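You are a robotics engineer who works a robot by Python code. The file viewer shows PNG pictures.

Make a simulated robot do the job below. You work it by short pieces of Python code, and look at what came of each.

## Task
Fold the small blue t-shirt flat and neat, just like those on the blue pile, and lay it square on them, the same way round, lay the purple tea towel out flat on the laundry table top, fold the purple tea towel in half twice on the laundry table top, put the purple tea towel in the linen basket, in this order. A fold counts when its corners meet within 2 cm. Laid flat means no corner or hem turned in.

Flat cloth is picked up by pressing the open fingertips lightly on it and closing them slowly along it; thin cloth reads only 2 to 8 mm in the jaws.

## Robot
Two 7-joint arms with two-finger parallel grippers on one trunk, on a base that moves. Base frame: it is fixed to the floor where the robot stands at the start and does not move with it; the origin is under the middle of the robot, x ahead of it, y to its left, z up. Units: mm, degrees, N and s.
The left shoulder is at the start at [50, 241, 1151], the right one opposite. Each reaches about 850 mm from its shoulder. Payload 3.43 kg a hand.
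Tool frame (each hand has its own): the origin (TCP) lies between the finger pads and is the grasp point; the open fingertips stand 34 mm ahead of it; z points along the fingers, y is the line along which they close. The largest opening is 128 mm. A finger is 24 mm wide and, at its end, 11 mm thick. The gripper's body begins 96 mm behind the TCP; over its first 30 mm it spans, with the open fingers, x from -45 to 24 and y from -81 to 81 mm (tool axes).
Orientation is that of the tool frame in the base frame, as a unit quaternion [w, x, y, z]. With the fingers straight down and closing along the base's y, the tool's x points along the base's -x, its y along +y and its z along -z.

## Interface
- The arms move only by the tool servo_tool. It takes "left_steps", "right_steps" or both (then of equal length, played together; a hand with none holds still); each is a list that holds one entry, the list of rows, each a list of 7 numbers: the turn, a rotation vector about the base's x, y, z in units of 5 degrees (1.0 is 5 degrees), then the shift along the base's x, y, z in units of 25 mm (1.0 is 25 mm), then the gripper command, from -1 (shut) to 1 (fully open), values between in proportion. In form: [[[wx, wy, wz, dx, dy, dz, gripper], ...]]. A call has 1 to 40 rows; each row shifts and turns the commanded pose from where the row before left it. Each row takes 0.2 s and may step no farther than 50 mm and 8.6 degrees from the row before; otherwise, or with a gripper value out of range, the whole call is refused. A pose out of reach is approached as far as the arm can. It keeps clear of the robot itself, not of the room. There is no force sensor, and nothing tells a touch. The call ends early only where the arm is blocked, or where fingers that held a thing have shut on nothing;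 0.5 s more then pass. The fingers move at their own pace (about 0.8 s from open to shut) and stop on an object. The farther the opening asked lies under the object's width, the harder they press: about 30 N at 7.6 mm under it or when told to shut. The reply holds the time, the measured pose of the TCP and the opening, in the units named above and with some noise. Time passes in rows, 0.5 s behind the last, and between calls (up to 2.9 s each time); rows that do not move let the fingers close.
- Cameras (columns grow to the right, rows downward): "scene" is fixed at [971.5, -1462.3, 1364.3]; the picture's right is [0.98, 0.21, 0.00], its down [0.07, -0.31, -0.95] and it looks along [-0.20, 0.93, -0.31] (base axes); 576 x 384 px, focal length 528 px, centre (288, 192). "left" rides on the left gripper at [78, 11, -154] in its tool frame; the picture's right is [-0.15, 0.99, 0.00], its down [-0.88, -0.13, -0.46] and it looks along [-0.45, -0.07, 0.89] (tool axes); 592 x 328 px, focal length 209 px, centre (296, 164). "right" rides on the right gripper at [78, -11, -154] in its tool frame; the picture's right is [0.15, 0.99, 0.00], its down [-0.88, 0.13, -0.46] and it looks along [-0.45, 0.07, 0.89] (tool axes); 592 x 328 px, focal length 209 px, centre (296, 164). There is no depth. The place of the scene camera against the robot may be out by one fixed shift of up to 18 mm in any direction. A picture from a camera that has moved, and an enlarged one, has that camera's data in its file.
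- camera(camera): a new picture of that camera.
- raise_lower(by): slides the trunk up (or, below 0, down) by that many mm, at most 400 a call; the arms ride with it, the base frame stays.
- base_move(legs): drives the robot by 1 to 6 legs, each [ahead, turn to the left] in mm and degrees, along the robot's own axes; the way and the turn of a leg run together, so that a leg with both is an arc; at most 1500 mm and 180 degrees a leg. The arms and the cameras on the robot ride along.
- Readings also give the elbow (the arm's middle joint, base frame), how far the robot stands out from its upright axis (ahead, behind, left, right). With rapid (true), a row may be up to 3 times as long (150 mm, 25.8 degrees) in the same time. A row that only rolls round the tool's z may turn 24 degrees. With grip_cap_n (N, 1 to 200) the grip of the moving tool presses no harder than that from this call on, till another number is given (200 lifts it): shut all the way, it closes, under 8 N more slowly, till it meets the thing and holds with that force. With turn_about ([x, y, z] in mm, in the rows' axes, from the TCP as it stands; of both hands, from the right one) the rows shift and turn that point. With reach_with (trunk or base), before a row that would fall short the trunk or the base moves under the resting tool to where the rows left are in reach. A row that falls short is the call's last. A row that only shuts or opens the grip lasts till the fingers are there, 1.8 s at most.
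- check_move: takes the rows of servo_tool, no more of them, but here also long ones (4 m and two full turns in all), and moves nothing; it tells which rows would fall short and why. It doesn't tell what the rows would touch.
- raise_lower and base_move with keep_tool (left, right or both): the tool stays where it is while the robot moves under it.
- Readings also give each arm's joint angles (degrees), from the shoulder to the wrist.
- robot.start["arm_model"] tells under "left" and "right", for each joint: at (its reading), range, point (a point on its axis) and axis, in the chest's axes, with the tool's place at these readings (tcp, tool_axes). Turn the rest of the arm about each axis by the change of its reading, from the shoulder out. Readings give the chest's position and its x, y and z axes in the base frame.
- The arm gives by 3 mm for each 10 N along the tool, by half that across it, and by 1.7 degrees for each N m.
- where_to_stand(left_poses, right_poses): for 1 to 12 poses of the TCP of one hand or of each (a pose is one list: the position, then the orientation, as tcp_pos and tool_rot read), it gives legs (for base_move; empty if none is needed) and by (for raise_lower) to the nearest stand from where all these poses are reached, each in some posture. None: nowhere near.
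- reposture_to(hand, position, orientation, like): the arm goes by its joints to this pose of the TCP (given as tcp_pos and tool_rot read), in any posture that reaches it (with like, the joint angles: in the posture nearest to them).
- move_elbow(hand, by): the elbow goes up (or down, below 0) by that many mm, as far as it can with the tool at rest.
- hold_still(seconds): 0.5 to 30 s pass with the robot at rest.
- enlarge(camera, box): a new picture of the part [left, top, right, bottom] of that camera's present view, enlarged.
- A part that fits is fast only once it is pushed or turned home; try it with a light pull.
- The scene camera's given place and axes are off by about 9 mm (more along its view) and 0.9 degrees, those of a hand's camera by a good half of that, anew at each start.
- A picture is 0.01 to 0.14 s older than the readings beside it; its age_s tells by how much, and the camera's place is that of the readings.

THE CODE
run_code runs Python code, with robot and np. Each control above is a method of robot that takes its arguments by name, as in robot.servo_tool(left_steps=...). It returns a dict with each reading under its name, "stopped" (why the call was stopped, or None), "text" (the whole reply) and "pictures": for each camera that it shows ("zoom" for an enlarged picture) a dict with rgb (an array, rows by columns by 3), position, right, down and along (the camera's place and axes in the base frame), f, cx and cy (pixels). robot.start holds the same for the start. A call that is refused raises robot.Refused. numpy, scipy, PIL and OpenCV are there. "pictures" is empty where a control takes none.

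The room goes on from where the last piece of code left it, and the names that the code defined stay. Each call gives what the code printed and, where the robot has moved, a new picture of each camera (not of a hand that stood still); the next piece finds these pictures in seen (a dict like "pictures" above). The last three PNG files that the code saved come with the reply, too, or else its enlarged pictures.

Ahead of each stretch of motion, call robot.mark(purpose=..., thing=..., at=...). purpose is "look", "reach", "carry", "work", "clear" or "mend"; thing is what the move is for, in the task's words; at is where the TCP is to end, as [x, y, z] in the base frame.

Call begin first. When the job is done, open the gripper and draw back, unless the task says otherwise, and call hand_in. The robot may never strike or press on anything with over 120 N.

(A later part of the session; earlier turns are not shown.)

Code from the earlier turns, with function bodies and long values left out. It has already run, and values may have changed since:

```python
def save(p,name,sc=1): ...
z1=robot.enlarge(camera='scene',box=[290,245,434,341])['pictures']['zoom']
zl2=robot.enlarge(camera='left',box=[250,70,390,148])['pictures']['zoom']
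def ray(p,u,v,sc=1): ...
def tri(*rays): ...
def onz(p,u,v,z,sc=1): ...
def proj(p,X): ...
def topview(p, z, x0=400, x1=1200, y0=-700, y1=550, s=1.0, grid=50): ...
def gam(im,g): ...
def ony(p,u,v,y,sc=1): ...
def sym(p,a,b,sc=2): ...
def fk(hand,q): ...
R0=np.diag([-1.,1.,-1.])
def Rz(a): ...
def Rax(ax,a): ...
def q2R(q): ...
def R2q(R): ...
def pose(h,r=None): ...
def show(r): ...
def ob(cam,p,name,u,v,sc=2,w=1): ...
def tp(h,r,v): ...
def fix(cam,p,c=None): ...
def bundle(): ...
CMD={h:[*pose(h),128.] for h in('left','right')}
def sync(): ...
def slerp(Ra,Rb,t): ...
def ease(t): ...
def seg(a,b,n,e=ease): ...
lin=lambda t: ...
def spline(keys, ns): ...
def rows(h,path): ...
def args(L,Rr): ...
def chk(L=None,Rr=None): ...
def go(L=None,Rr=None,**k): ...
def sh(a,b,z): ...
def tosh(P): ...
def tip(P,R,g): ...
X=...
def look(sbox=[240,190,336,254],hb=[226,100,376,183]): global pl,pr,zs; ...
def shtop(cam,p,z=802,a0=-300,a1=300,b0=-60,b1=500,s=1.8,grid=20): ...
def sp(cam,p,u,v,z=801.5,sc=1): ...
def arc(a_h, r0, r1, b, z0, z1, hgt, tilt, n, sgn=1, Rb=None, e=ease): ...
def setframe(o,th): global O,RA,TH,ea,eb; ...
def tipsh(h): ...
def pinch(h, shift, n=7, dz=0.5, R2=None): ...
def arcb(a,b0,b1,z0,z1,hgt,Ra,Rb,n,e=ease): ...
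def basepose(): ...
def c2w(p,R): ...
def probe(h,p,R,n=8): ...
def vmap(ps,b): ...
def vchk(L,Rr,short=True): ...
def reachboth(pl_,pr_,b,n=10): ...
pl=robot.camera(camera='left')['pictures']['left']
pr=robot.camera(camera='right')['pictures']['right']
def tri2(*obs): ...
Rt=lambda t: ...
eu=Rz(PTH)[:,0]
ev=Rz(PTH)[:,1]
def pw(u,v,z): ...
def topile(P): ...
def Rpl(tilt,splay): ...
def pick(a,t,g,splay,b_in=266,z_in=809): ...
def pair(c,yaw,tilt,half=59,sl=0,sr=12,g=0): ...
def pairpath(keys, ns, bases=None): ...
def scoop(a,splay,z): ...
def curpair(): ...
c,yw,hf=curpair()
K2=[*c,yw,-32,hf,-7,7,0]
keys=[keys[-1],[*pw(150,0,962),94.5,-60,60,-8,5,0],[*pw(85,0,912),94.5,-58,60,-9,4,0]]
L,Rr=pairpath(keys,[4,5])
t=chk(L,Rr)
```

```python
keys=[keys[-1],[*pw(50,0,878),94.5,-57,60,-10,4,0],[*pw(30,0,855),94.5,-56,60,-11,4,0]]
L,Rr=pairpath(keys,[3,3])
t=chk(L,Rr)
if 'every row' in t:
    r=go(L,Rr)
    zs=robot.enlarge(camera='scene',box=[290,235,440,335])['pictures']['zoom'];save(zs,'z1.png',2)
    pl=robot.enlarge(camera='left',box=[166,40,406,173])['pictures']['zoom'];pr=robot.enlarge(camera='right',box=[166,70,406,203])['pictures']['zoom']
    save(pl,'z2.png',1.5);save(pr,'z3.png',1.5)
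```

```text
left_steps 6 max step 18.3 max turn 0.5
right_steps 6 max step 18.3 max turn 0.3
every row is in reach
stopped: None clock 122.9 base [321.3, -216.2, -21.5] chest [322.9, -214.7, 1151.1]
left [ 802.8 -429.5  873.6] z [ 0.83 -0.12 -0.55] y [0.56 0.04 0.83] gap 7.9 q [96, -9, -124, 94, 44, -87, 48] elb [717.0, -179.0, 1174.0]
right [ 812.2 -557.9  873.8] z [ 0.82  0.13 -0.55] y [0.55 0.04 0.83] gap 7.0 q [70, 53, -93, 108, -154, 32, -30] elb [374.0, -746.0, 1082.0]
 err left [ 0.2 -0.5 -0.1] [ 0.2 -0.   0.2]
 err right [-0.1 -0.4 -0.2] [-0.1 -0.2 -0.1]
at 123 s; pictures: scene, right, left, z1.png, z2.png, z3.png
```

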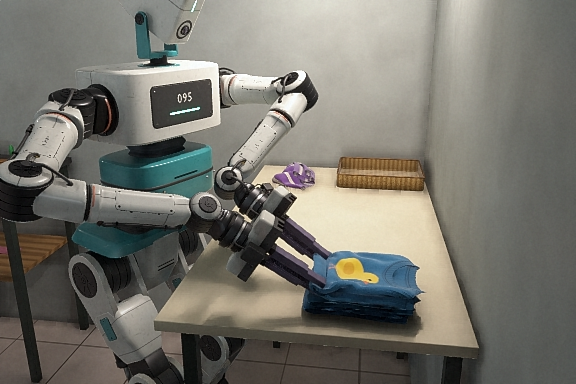

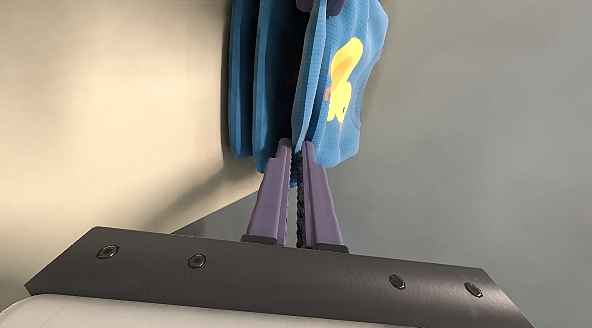

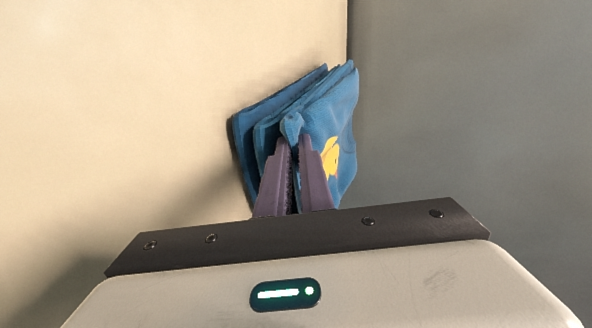

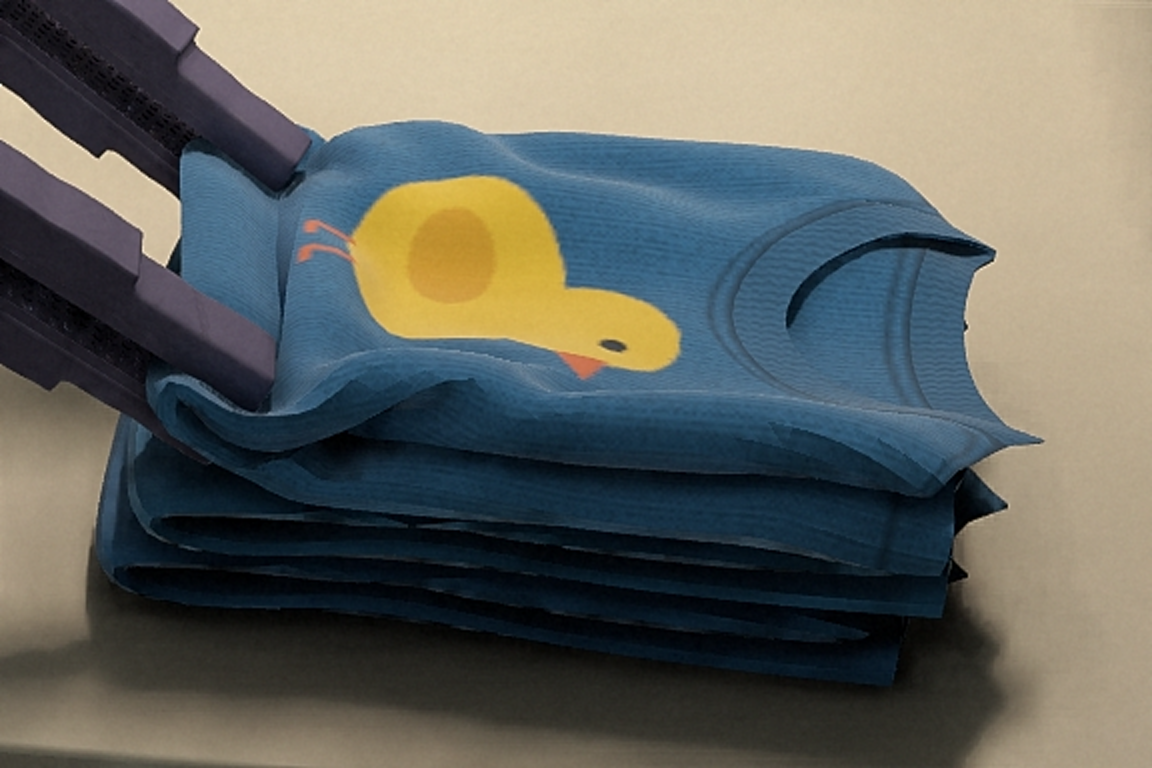

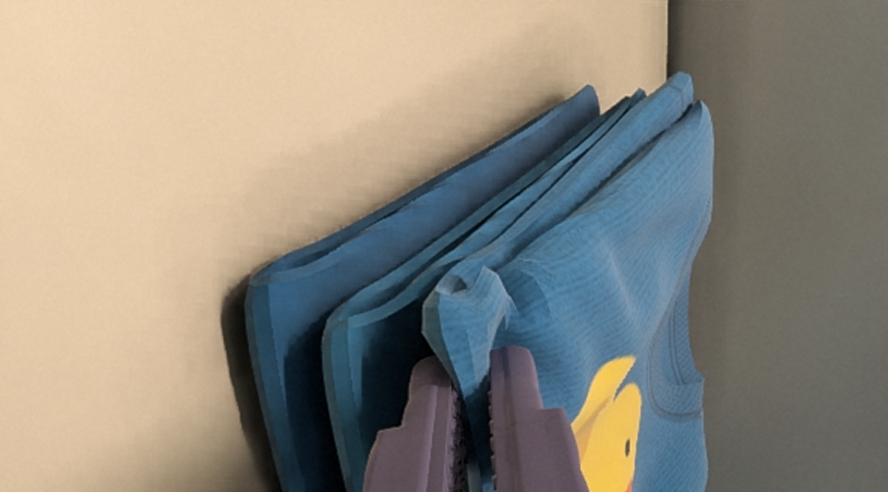

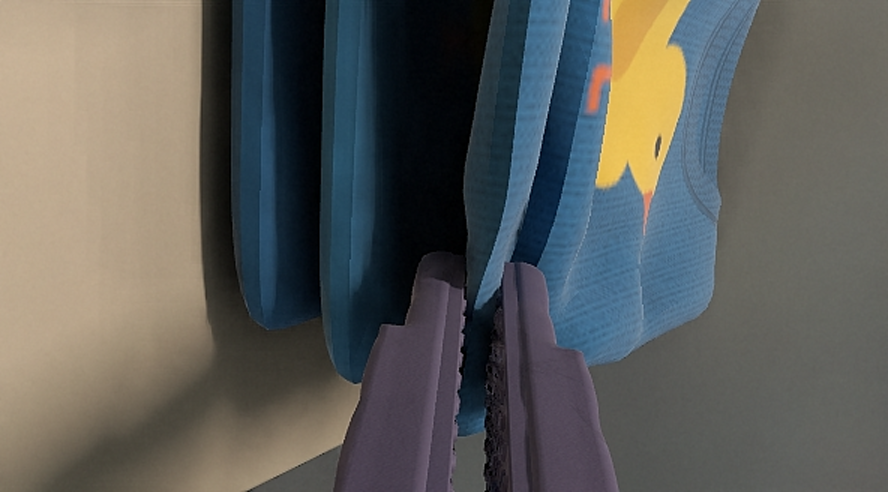

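```python
def tp2(*obs):
    x,e=tri(*[ray(fix(c,p),u,v,sc) for c,p,u,v,sc in obs]);return x,topile(x),e
print('tipR',tp2(('scene',zs,1043,440,2),('right',pr,719,200,1.5)),tp2(('scene',zs,1043,440,2),('left',pl,703,378,1.5)))
print('eye',tp2(('scene',zs,613,346,2),('right',pr,657,146,1.5),('left',pl,626,447,1.5)))
print('beak',tp2(('scene',zs,585,378,2),('right',pr,647,228,1.5)))
print('pile tips',topile(X['tipL']+[-2.5,-3.5,0]),topile(X['tipR']+[-2.5,-3.5,0]))
print('pile beak',topile(onz(fix('scene',z1),597,405,836,2)+[-2.5,-3.5,0]))
```

```text
tipR (array([1034.7, -534.1,  854.5]), array([225.5, -56.5, 854.5]), [1.1, 1.1]) (array([1034.9, -532.7,  854.5]), array([225.8, -55.1, 854.5]), [0.5, 0.5])
eye (array([ 928.7, -511.9,  857.3]), array([121.5, -26. , 857.3]), [0.9, 1.0, 0.7])
beak (array([ 923.3, -538.7,  862.7]), array([114. , -52.3, 862.7]), [0.0, 0.0])
pile tips [217.3  54.7 828.3] [217.6 -47.3 830.1]
pile beak [109.5 -52.3 836. ]
at 123 s; pictures: none, as the robot has not moved
```

```python
K=keys[-1]
k1=[*pw(24,4,853),94.5,-56,60,-11,4,0]
L,Rr=pairpath([K,k1],[2]);r=go(L,Rr)
robot.mark(purpose='clear',thing='small blue t-shirt',at=pw(-70,20,930).round().tolist())
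up=Rax(ev,-56)@eu   # closing direction, upward side
k2=[*(pw(24,4,853)+up*9),94.5,-56,60,-11,4,28]
k3=[*pw(-18,8,868),94.5,-52,60,-12,4,30]
k4=[*pw(-35,25,925),94.5,-38,66,-12,4,40]
L,Rr=pairpath([k1,k2,k3,k4],[3,4,4])
t=chk(L,Rr)
if 'every row' in t:
    r=go(L,Rr)
    zs=robot.enlarge(camera='scene',box=[290,235,440,335])['pictures']['zoom'];save(zs,'z1.png',2)
    pl=robot.enlarge(camera='left',box=[196,40,466,190])['pictures']['zoom'];pr=robot.enlarge(camera='right',box=[196,0,496,166])['pictures']['zoom']
    save(pl,'z2.png',1.5);save(pr,'z3.png',1.5)
```

```text
stopped: None clock 123.8 base [321.3, -216.3, -21.5] chest [322.9, -214.7, 1151.1]
left [ 796.6 -426.2  872.1] z [ 0.83 -0.12 -0.55] y [0.56 0.04 0.83] gap 7.9 q [96, -9, -124, 95, 44, -88, 49] elb [717.0, -179.0, 1173.0]
right [ 805.7 -554.5  872.1] z [ 0.82  0.13 -0.55] y [0.55 0.04 0.83] gap 7.0 q [69, 53, -93, 110, -156, 32, -29] elb [369.0, -746.0, 1079.0]
 err left [ 0.3 -0.7  0.4] [ 0.2 -0.2  0.2]
 err right [-0.3 -0.5  0.1] [-0.  -0.4 -0.2]
left_steps 11 max step 22.9 max turn 4.6
right_steps 11 max step 21.8 max turn 4.6
every row is in reach
stopped: None clock 126.6 base [321.3, -216.3, -21.5] chest [322.8, -214.8, 1151.4]
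left [ 742.9 -402.6  951.4] z [ 0.62 -0.16 -0.77] y [0.79 0.06 0.62] gap 40.1 q [105, 4, -106, 110, 62, -87, 41] elb [740.0, -116.0, 1225.0]
right [ 753.1 -543.8  951.7] z [ 0.61  0.11 -0.78] y [0.78 0.06 0.62] gap 40.0 q [92, 55, -95, 118, -114, 55, -46] elb [372.0, -754.0, 1155.0]
 err left [ 0.4 -0.5  0.2] [-0.1 -0.  -0. ]
 err right [-0.1 -0.7 -0. ] [-0.  -0.2 -0.2]
at 127 s; pictures: scene, right, left, z1.png, z2.png, z3.png
```

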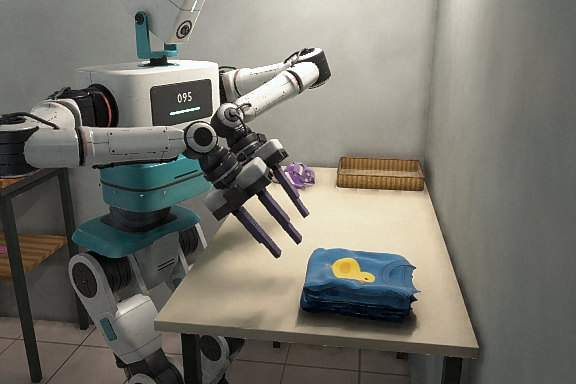

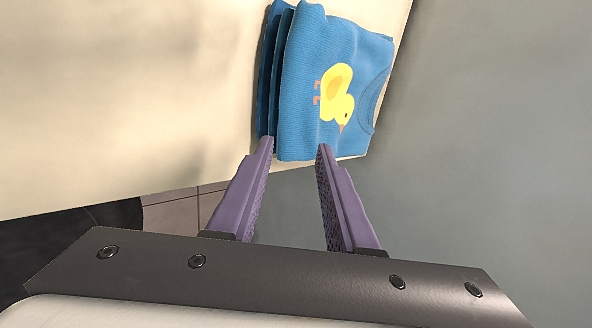

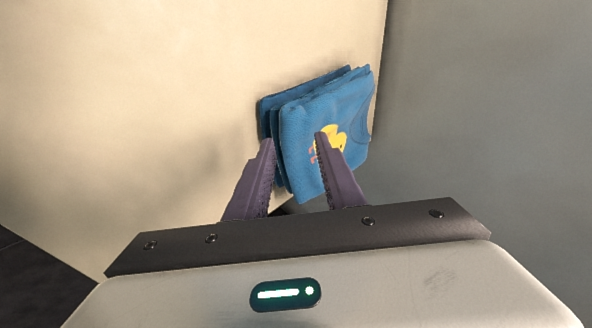

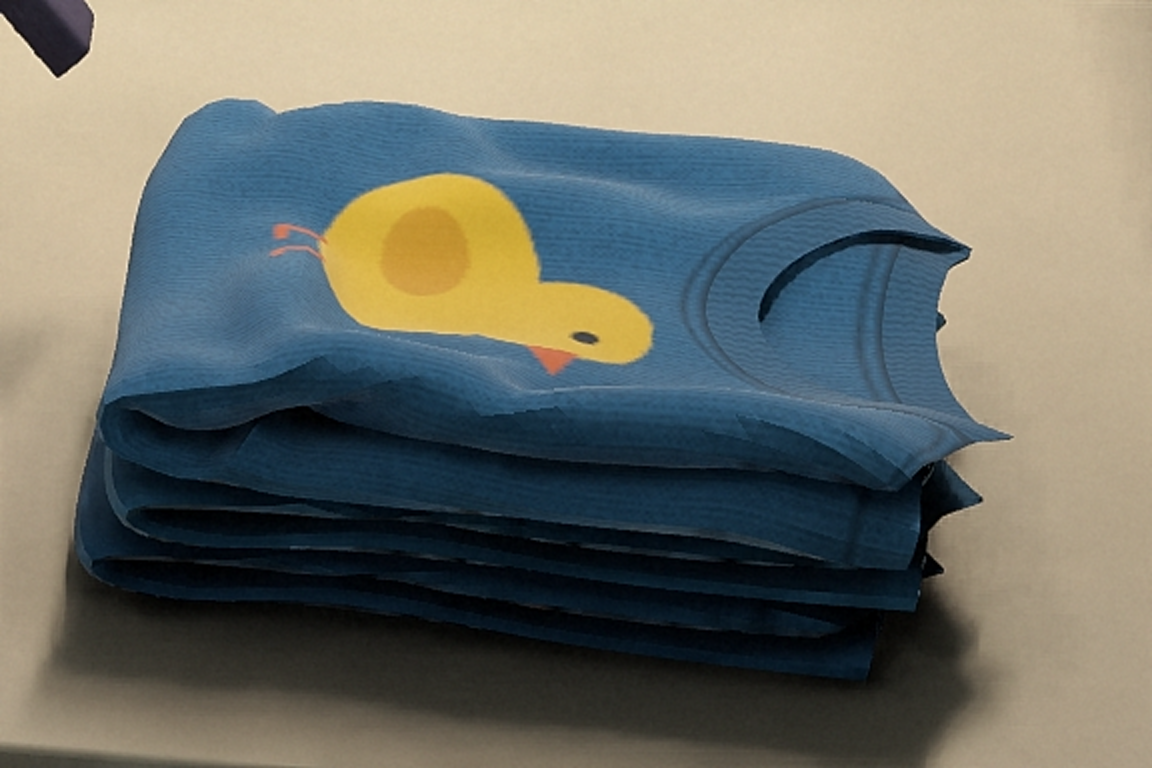

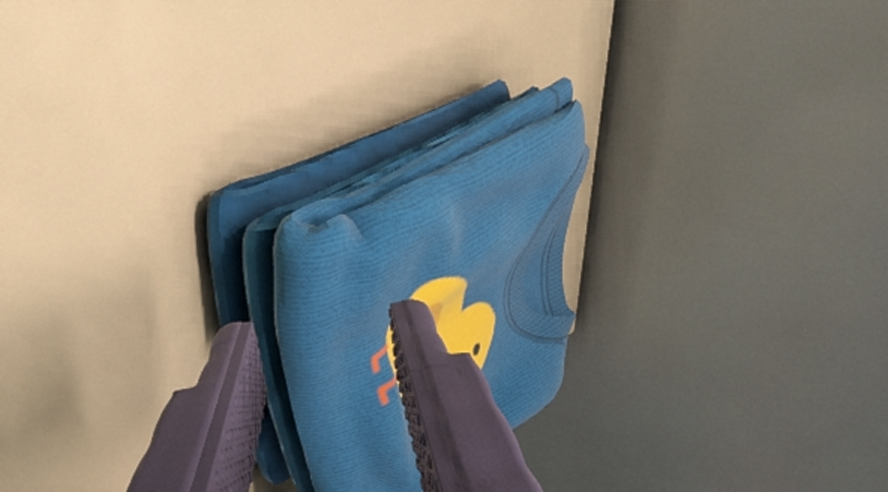

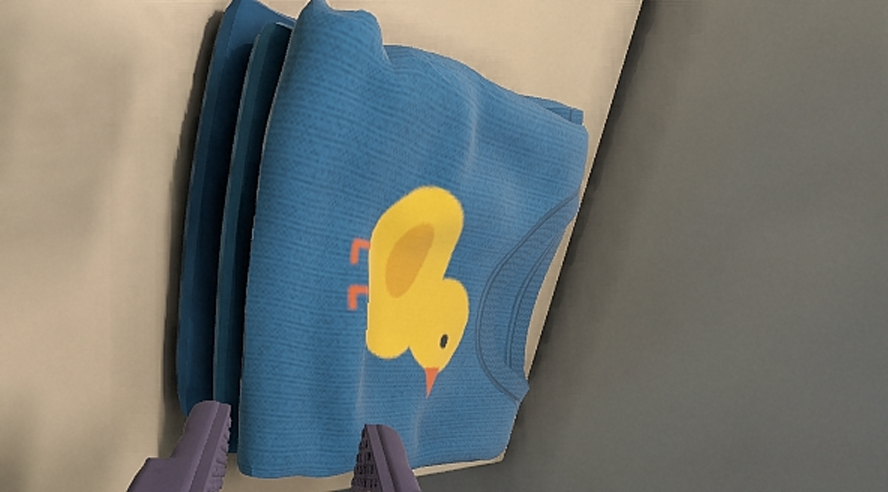

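```python
for n,o in dict(
 eye=[('scene',zs,585,338,2),('right',pr,444,341,1.5),('left',pl,476,349,1.5)],
 beak=[('scene',zs,555,376,2),('right',pr,429,395,1.5)],
 wing=[('scene',zs,425,252,2),('right',pr,409,261,1.5)],
 foot1=[('scene',zs,280,231,2),('right',pr,357,245,1.5),('left',pl,376,362,1.5)],
 tipR=[('scene',zs,1012,437,2),('right',pr,529,390,1.5),('left',pl,575,318,1.5)],
 tipL=[('scene',zs,971,250,2),('right',pr,581,193,1.5),('left',pl,589,150,1.5)],
 cornerL=[('scene',zs,225,100,2),('right',pr,325,5,1.5),('left',pl,300,215,1.5)],
 cornerR=[('scene',zs,108,405,2),('right',pr,243,472,1.5)],
 bumpR=[('scene',zs,325,358,2),('right',pr,350,475,1.5)],
 hemL=[('right',pr,582,112,1.5),('left',pl,570,80,1.5)],
 shL=[('right',pr,588,135,1.5),('left',pl,579,103,1.5)],
 ).items(): print(n,tp2(*o)[1:])
print('hemR',topile(ony(fix('scene',zs),915,568,-568,2)),'shR',topile(ony(fix('scene',zs),905,488,-566,2)))
save(topview(fix('right',pr),860,x0=760,x1=1060,y0=-620,y1=-350,s=2.5,grid=20),'z1.png')
```

```text
eye (array([114.2, -23.8, 857.9]), [1.0, 1.2, 0.8])
beak (array([106.3, -52.5, 862.4]), [0.5, 0.5])
wing (array([ 71.5,  12.8, 861.2]), [1.3, 1.3])
foot1 (array([ 33.6,  16.4, 864.2]), [0.1, 0.6, 0.6])
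tipR (array([217.9, -56.6, 854.9]), [1.1, 1.0, 0.9])
tipL (array([218.5,  57.8, 850.4]), [1.2, 2.5, 2.4])
cornerL (array([  9.3,  96.6, 859. ]), [6.4, 6.7, 2.3])
cornerR (array([ -5.2, -81.7, 860.8]), [3.0, 3.0])
bumpR (array([ 47.3, -83.8, 877.2]), [4.2, 4.2])
hemL (array([198.2,  97.8, 847.7]), [0.1, 0.1])
shL (array([198.9,  87. , 854.3]), [0.5, 0.5])
hemR [193.7 -88.  836.2] shR [190.1 -85.7 856.4]
at 127 s; pictures: z1.png
```

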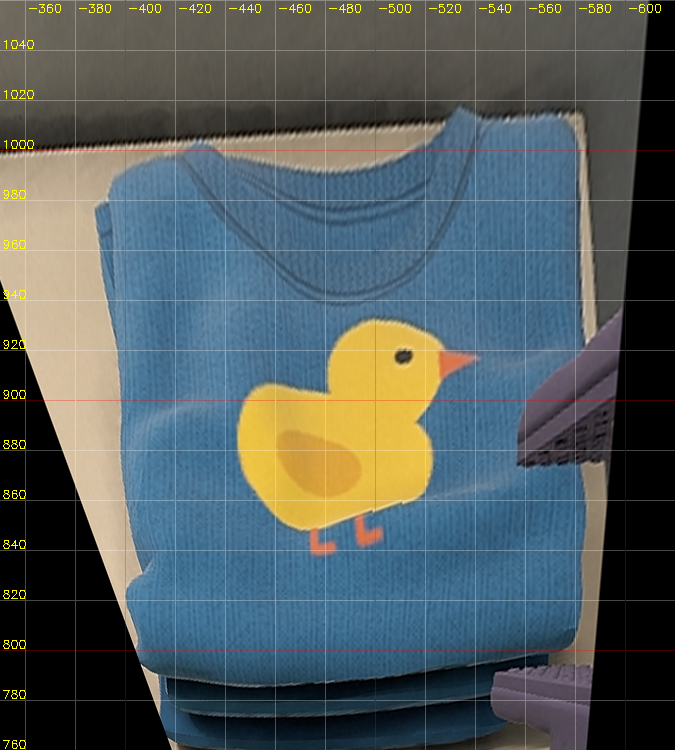

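```python
robot.mark(purpose='work',thing='small blue t-shirt (pat it flat)',at=pw(48,-66,884).round().tolist())
k5=[*pw(40,2,905),94.5,-8,66,-7,4,26]
k6=[*pw(48,2,849.5),94.5,0,66,-6,3,22]
L,Rr=pairpath([k4,k5,k6],[6,4])
t=chk(L,Rr)
if 'every row' in t:
    r=go(L,Rr)
    zs=robot.enlarge(camera='scene',box=[290,235,440,335])['pictures']['zoom'];save(zs,'z1.png',2)
    k7=[*pw(44,10,905),94.5,0,68,-6,3,22]
    L,Rr=pairpath([k6,k7],[4]);r=go(L,Rr)
    zs=robot.enlarge(camera='scene',box=[290,235,440,335])['pictures']['zoom'];save(zs,'z2.png',2)
    PL=robot.camera(camera='left')['pictures']['left'];PR=robot.camera(camera='right')['pictures']['right']
    save(np.hstack([topview(fix(c,p),858,x0=760,x1=1060,y0=-620,y1=-350,s=2.2,grid=20) for c,p in(('left',PL),('right',PR))]),'z3.png')
```

```text
left_steps 10 max step 22.3 max turn 6.7
right_steps 10 max step 22.2 max turn 6.6
every row is in reach
stopped: None clock 129.2 base [321.3, -216.3, -21.5] chest [322.3, -214.3, 1150.9]
left [ 848.  -420.9  885.6] z [ 0.01 -0.11 -0.99] y [ 1.    0.08 -0.  ] gap 20.3 q [89, 6, -95, 60, 93, -79, -11] elb [751.0, -112.0, 1144.0]
right [ 859.  -557.1  885.4] z [-0.    0.05 -1.  ] y [1.   0.08 0.  ] gap 21.2 q [89, 8, -98, 37, -81, 85, -87] elb [562.0, -590.0, 1145.0]
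 err left [ 0.3 -0.5  2.3] [-0.2 -0.  -0. ]
 err right [0.5 0.2 1.9] [-0.2 -0.  -0. ]
stopped: None clock 130.5 base [321.3, -216.2, -21.5] chest [323.0, -214.8, 1150.6]
left [ 842.8 -411.2  939.3] z [ 0.01 -0.11 -0.99] y [1.   0.08 0.  ] gap 20.2 q [95, 8, -94, 64, 97, -83, -8] elb [754.0, -98.0, 1176.0]
right [ 854.4 -552.3  938.6] z [-0.    0.05 -1.  ] y [ 1.    0.08 -0.  ] gap 21.1 q [95, 9, -96, 42, -80, 90, -84] elb [557.1, -599.0, 1173.0]
 err left [-0.2 -0.5  0.5] [-0.2 -0.1 -0. ]
 err right [ 0.3 -0.7 -0.4] [-0.1  0.  -0.1]
at 130 s; pictures: scene, right, left, z1.png, z2.png, z3.png
```

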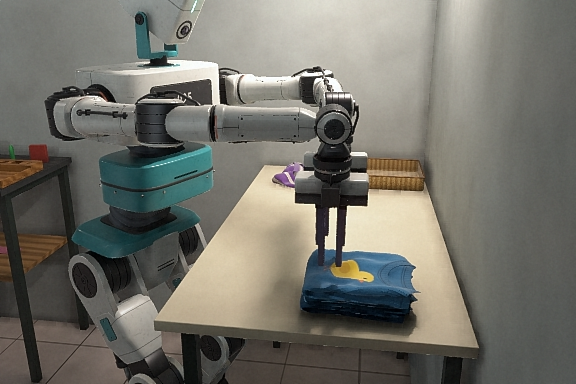

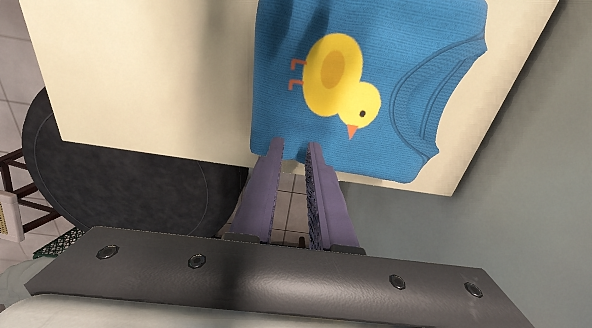

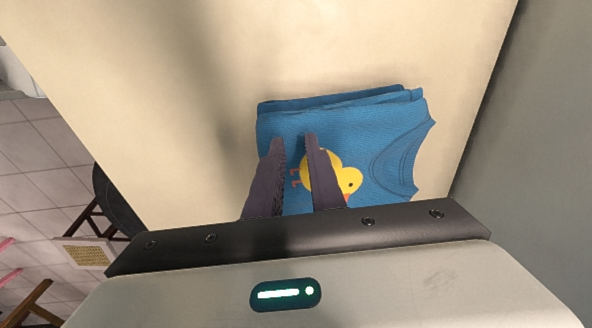

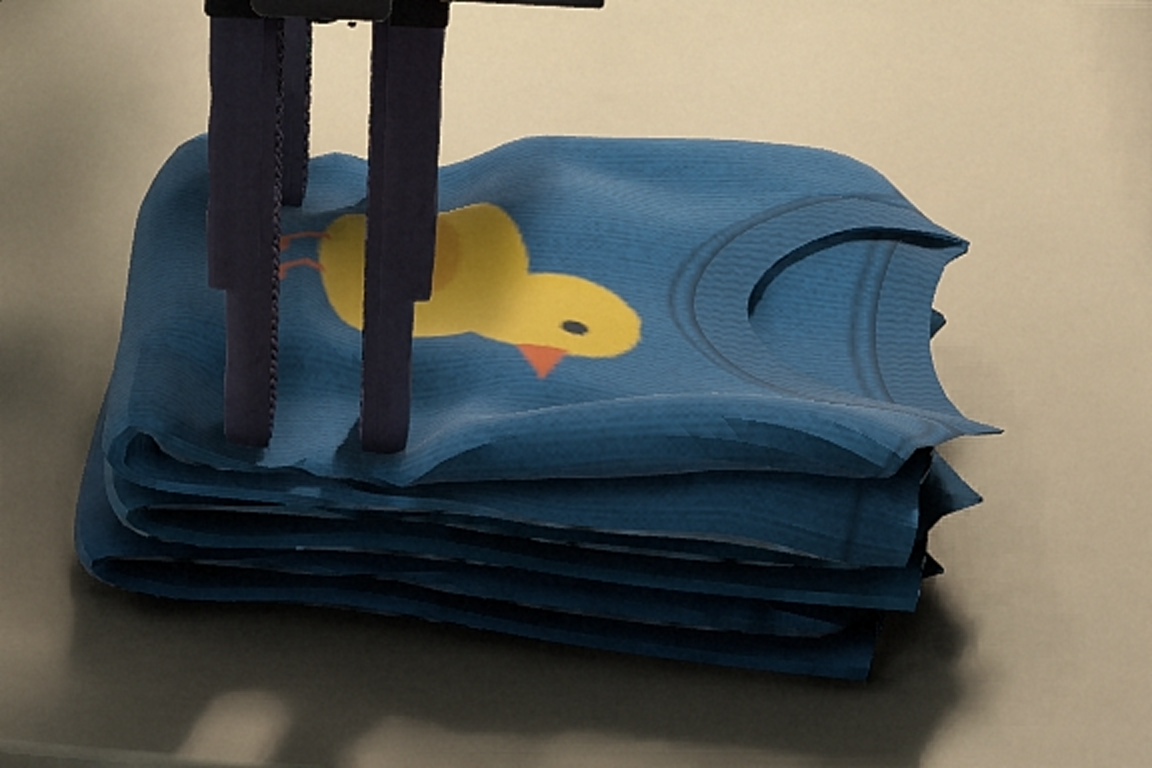

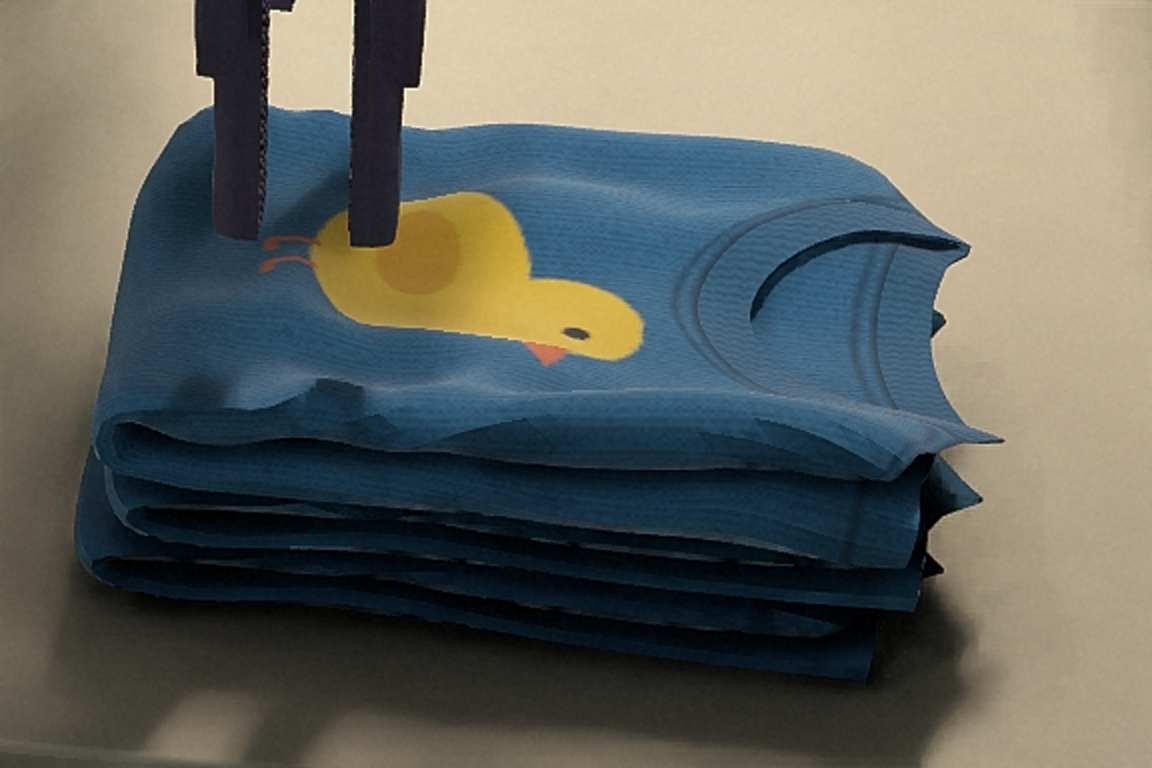

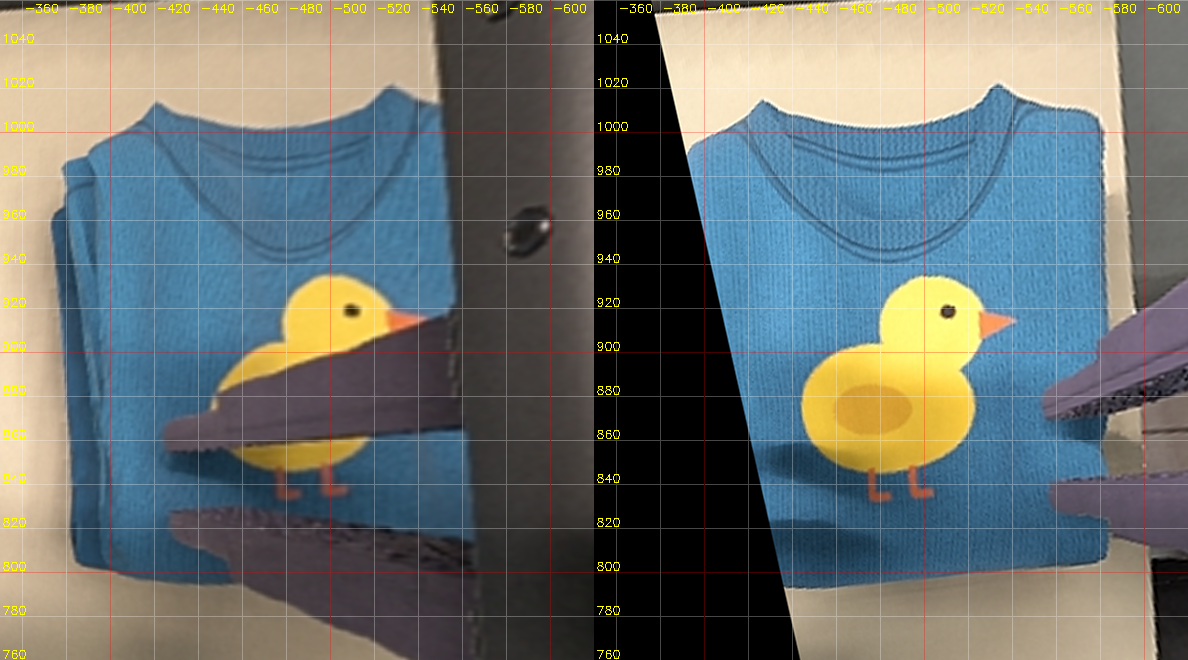

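```python
import os,glob
print(os.getcwd(),sorted(os.listdir('.'))[:200])
zt=robot.enlarge(camera='scene',box=[266,152,326,192])['pictures']['zoom']
save(gam(zt['rgb'],.7),'z1.png',2)
save(topview(fix('left',zl2),815,x0=500,x1=730,y0=150,y1=480,s=3.5,grid=20),'z2.png')
```

```text
/workdir/runs/start0 ['.link', '.mark', '.new', '.shown', 'now.json', 'pics', 'printed.txt', 't1.png', 't2.png', 't3.png', 'z1.png', 'z2.png', 'z3.png']
at 130 s; pictures: z1.png, z2.png
```

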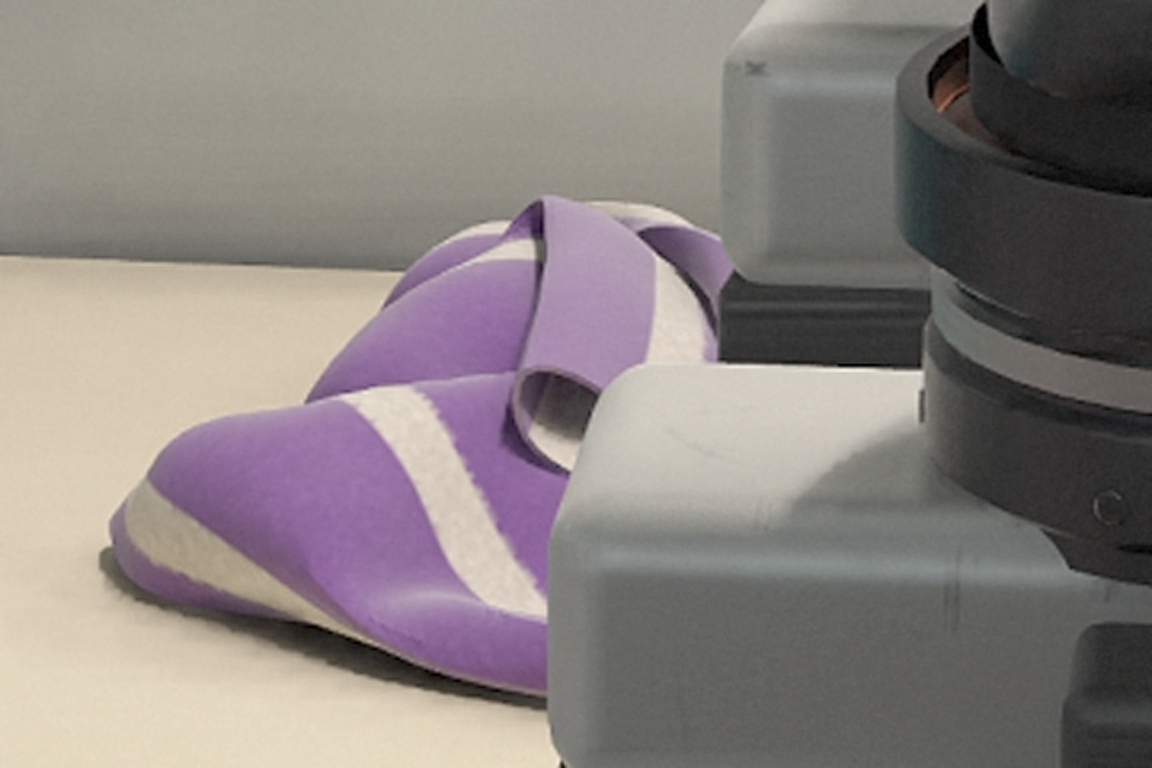

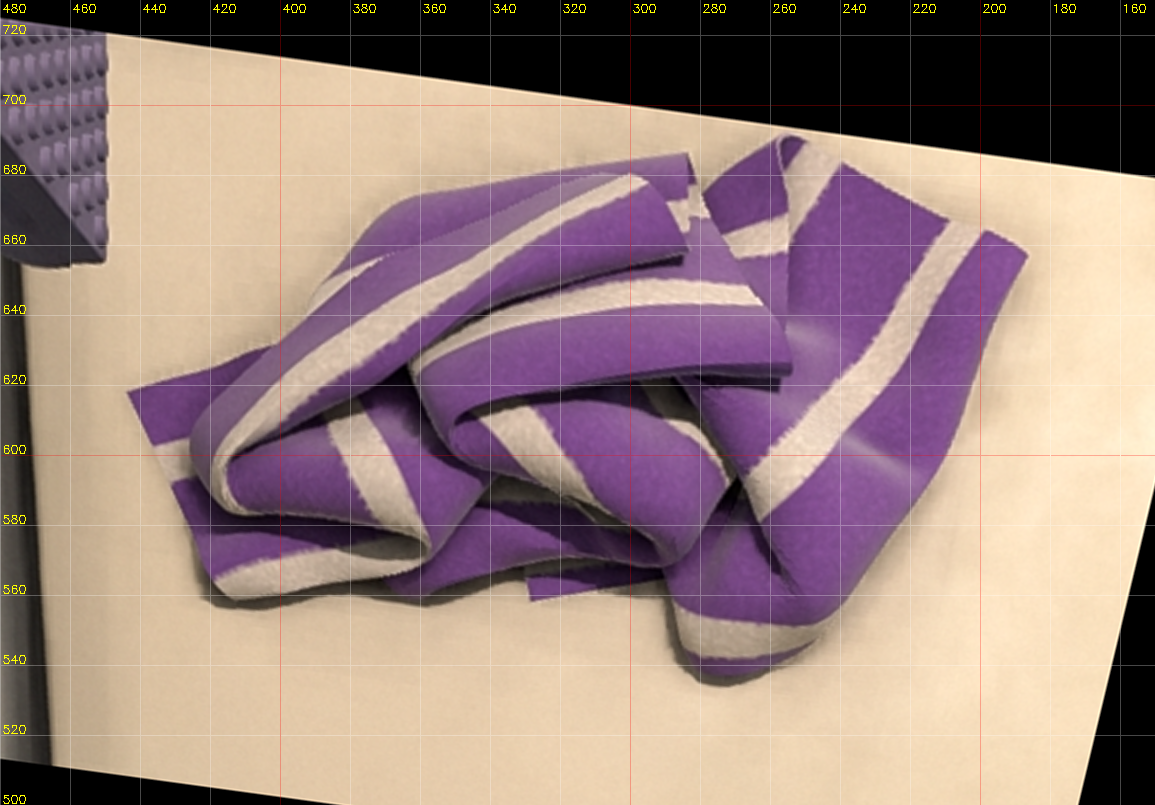

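```python
robot.mark(purpose='reach',thing='purple tea towel',at=[650,260,980])
r=robot.base_move(legs=[[-185,-10],[0,44],[170,12]]);show(r);sync()
print(r['stands out'])
zt=robot.enlarge(camera='scene',box=[266,152,326,192])['pictures']['zoom']
save(gam(zt['rgb'],.7),'z1.png',2)
```

```text
stopped: None clock 135.4 base [315.7, -76.1, 24.9] chest [316.7, -76.4, 1150.6]
left [817.3 165.7 938.7] z [ 0.09 -0.07 -0.99] y [0.63 0.78 0.  ] gap 20.2 q [95, 9, -94, 64, 96, -83, -9] elb [529.0, 317.0, 1175.0]
right [927.6  76.8 939.1] z [-0.04  0.03 -1.  ] y [ 0.63  0.78 -0.  ] gap 21.1 q [95, 9, -96, 41, -80, 90, -84] elb [756.0, -171.0, 1173.0]
[690.0, 280.0, 330.0, 340.0]
at 135 s; pictures: scene, right, left, z1.png
```

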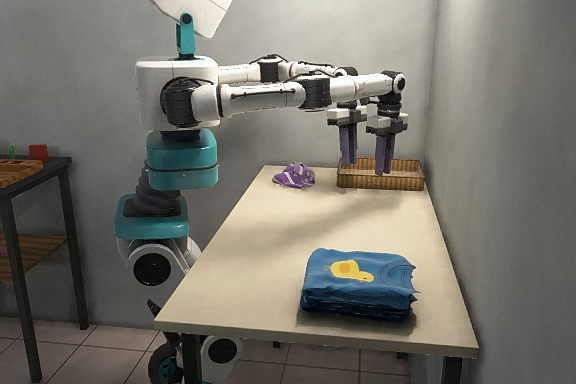

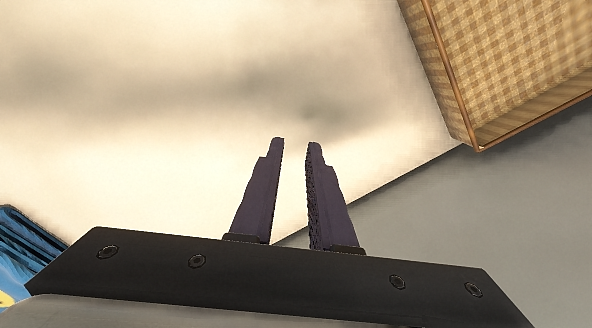

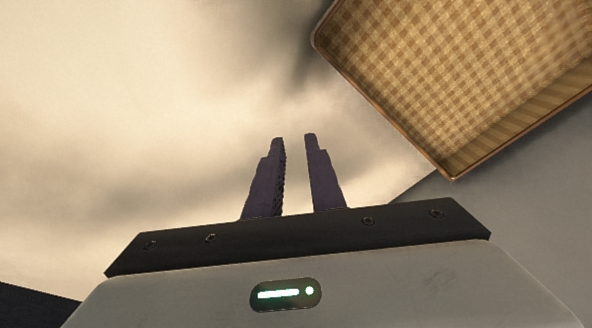

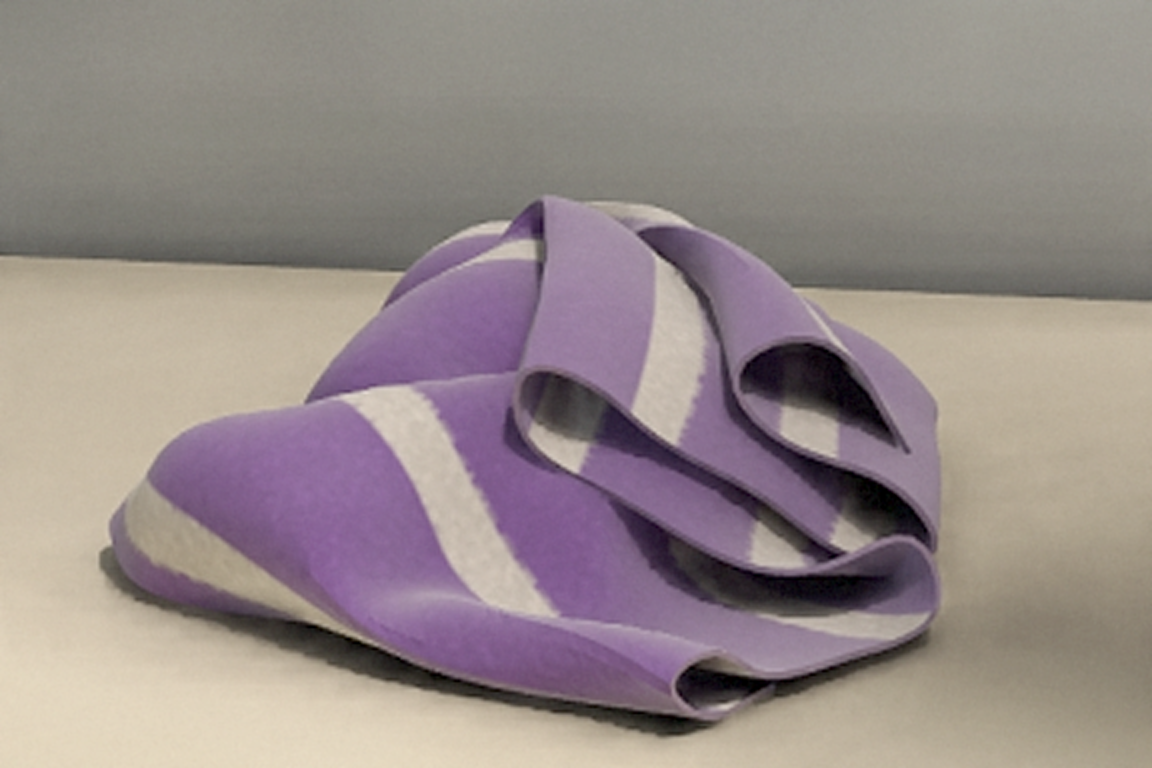

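```python
RX=Rz(-90)@R0
robot.mark(purpose='reach',thing='purple tea towel (top corner)',at=[665,295,865])
L=seg(CMD['left'],tip([670,300,925],RX,40),9)
Rr=seg(CMD['right'],tip([690,120,915],Rax([1,0,0],22)@RX,36),9)
t=chk(L,Rr)
if 'every row' in t:
    r=go(L,Rr);print(r['stands out'])
    zt=robot.enlarge(camera='scene',box=[270,154,324,190])['pictures']['zoom']
    pl=robot.enlarge(camera='left',box=[150,10,390,210])['pictures']['zoom'];pr=robot.enlarge(camera='right',box=[170,0,410,133])['pictures']['zoom']
    save(gam(zt['rgb'],.7),'z1.png',2);save(pl,'z2.png',2);save(pr,'z3.png',2)
```

```text
left_steps 9 max step 27.8 max turn 7.1
right_steps 9 max step 33.2 max turn 7.5
every row is in reach
stopped: stopped in row 9 (left hand): the arm was blocked; the commanded pose is now the measured one clock 138.8 base [316.1, -76.1, 25.0] chest [315.8, -79.4, 1151.3]
left [670.6 282.6 961.6] z [-0.01  0.   -1.  ] y [ 1.   -0.02 -0.01] gap 40.1 q [98, 39, -92, 97, 97, -92, -58] elb [411.0, 433.0, 1185.0]
right [688.3 106.4 947. ] z [ 0.    0.38 -0.93] y [1. 0. 0.] gap 36.5 q [97, 28, -96, 113, -93, 65, 22] elb [773.0, -269.0, 1186.0]
 err left [  0.6 -17.4   2.6] [-0.   0.3 -1.3]
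 err right [-1.7 -0.9  0.5] [ 0.3 -0.1  0.1]
[540.0, 280.0, 480.0, 430.0]
at 139 s; pictures: scene, right, left, z1.png, z2.png, z3.png
```

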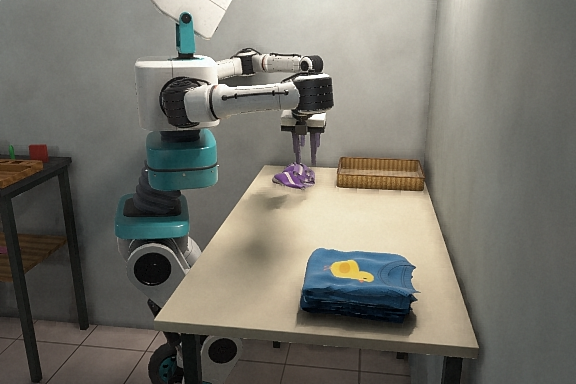

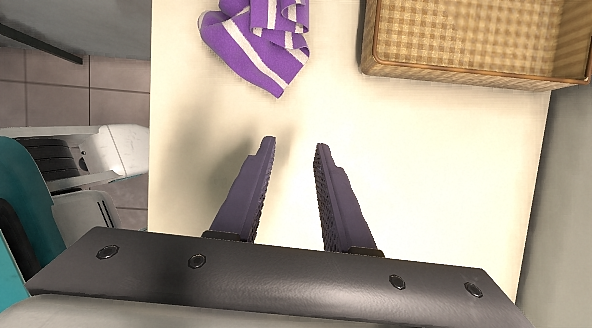

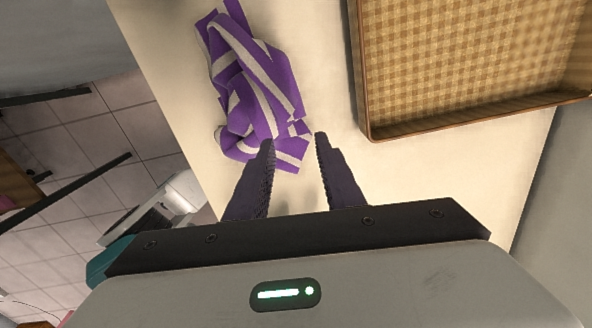

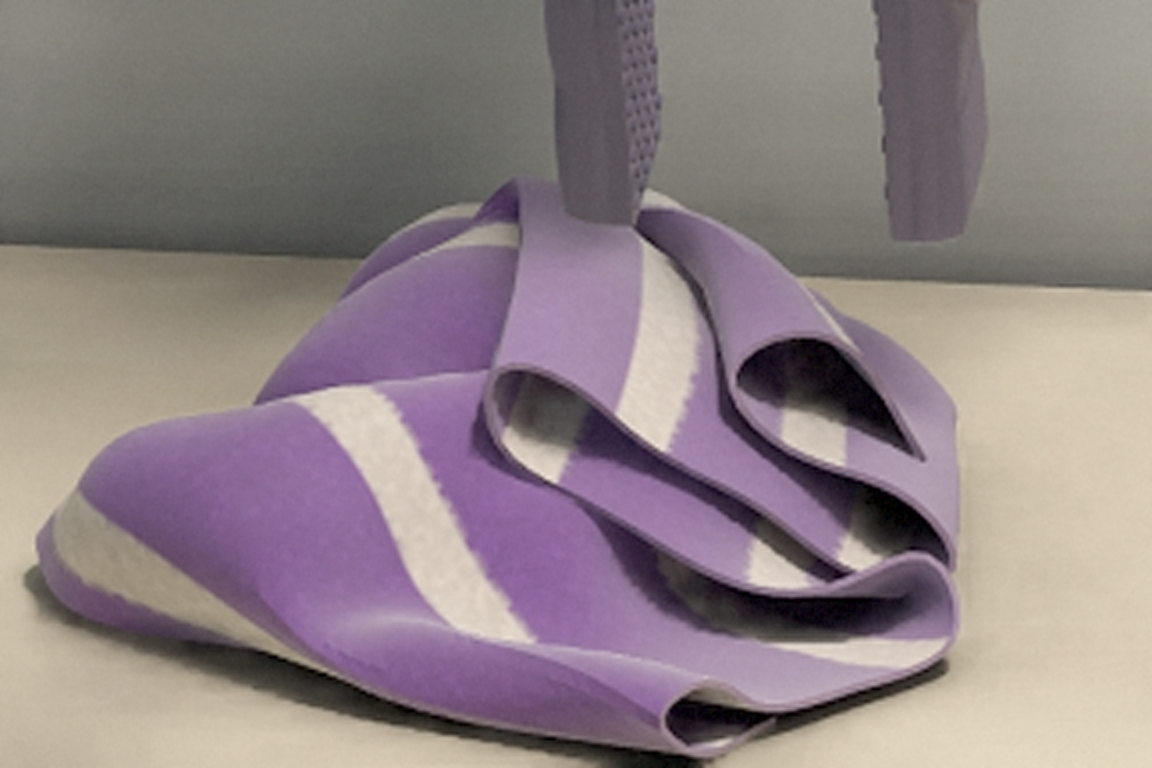

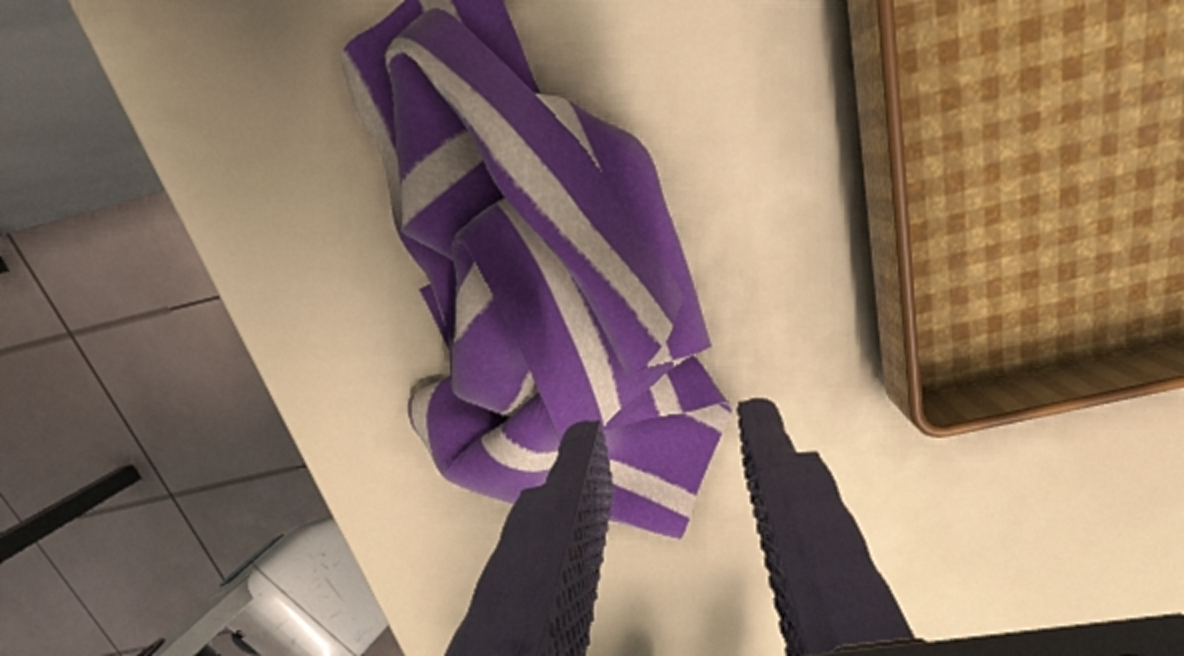

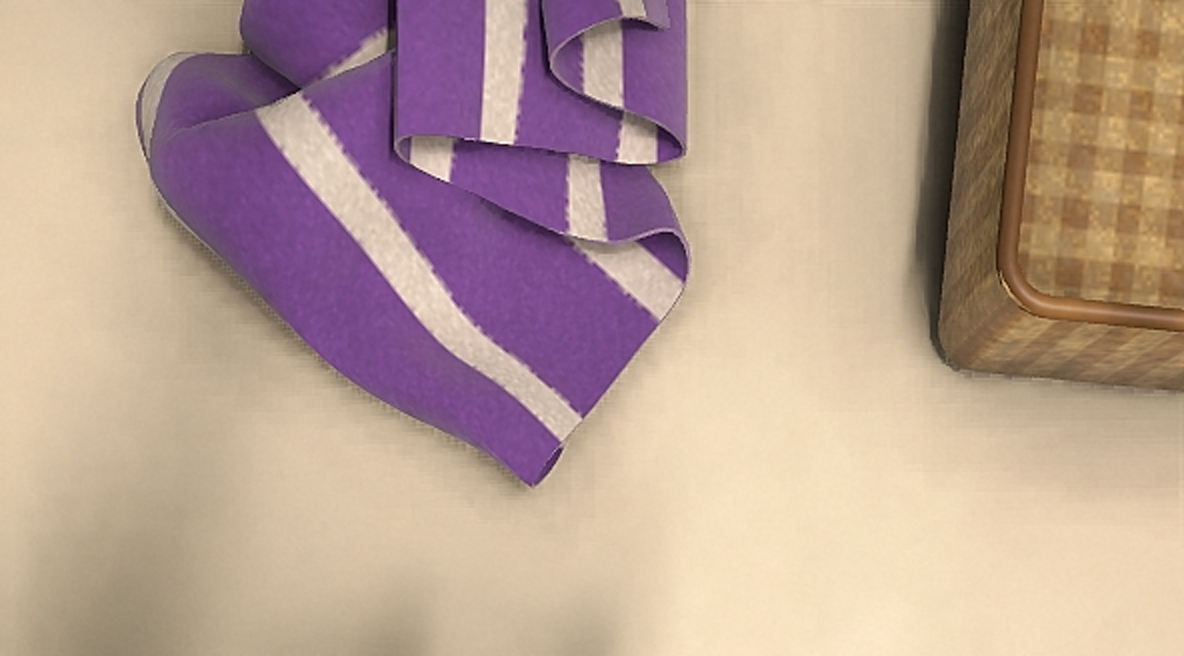

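```python
robot.mark(purpose='mend',thing='left elbow (met the wall)',at=[671,283,962])
print(r['text'][:400])
r=robot.move_elbow(hand='left',by=110);show(r);sync();print(r['stands out'])
```

```text
clock: 138.8
left_tcp_pos: [670.6, 282.6, 961.6]
left_tool_rot: [-0.002, 0.715, 0.699, -0.002]
left_finger_gap: 40.1
left_joint angles: [97.8, 39.3, -92.5, 97.4, 96.7, -91.9, -58.2]
left_elbow: [411.0, 433.0, 1185.0]
right_tcp_pos: [688.3, 106.4, 947.0]
right_tool_rot: [-0.136, 0.693, 0.694, 0.137]
right_finger_gap: 36.5
right_joint angles: [97.4, 27.5, -95.5, 113.0, -92.9, 64.8, 22.0]
right_elbow
stopped: stopped (left hand): the arm was blocked; the commanded pose is now the measured one clock 140.4 base [316.2, -76.1, 25.0] chest [316.8, -76.6, 1151.1]
left [672.9 269.5 958.1] z [-0.01 -0.   -1.  ] y [ 1.   -0.02 -0.01] gap 40.1 q [99, 38, -94, 98, 97, -91, -56] elb [419.0, 428.0, 1188.0]
right [689.1 108.3 946.4] z [-0.    0.38 -0.93] y [ 1.  0. -0.] gap 36.5 q [98, 28, -96, 113, -93, 65, 22] elb [773.0, -269.0, 1186.0]
[540.0, 280.0, 480.0, 420.0]
at 140 s; pictures: scene, left
```

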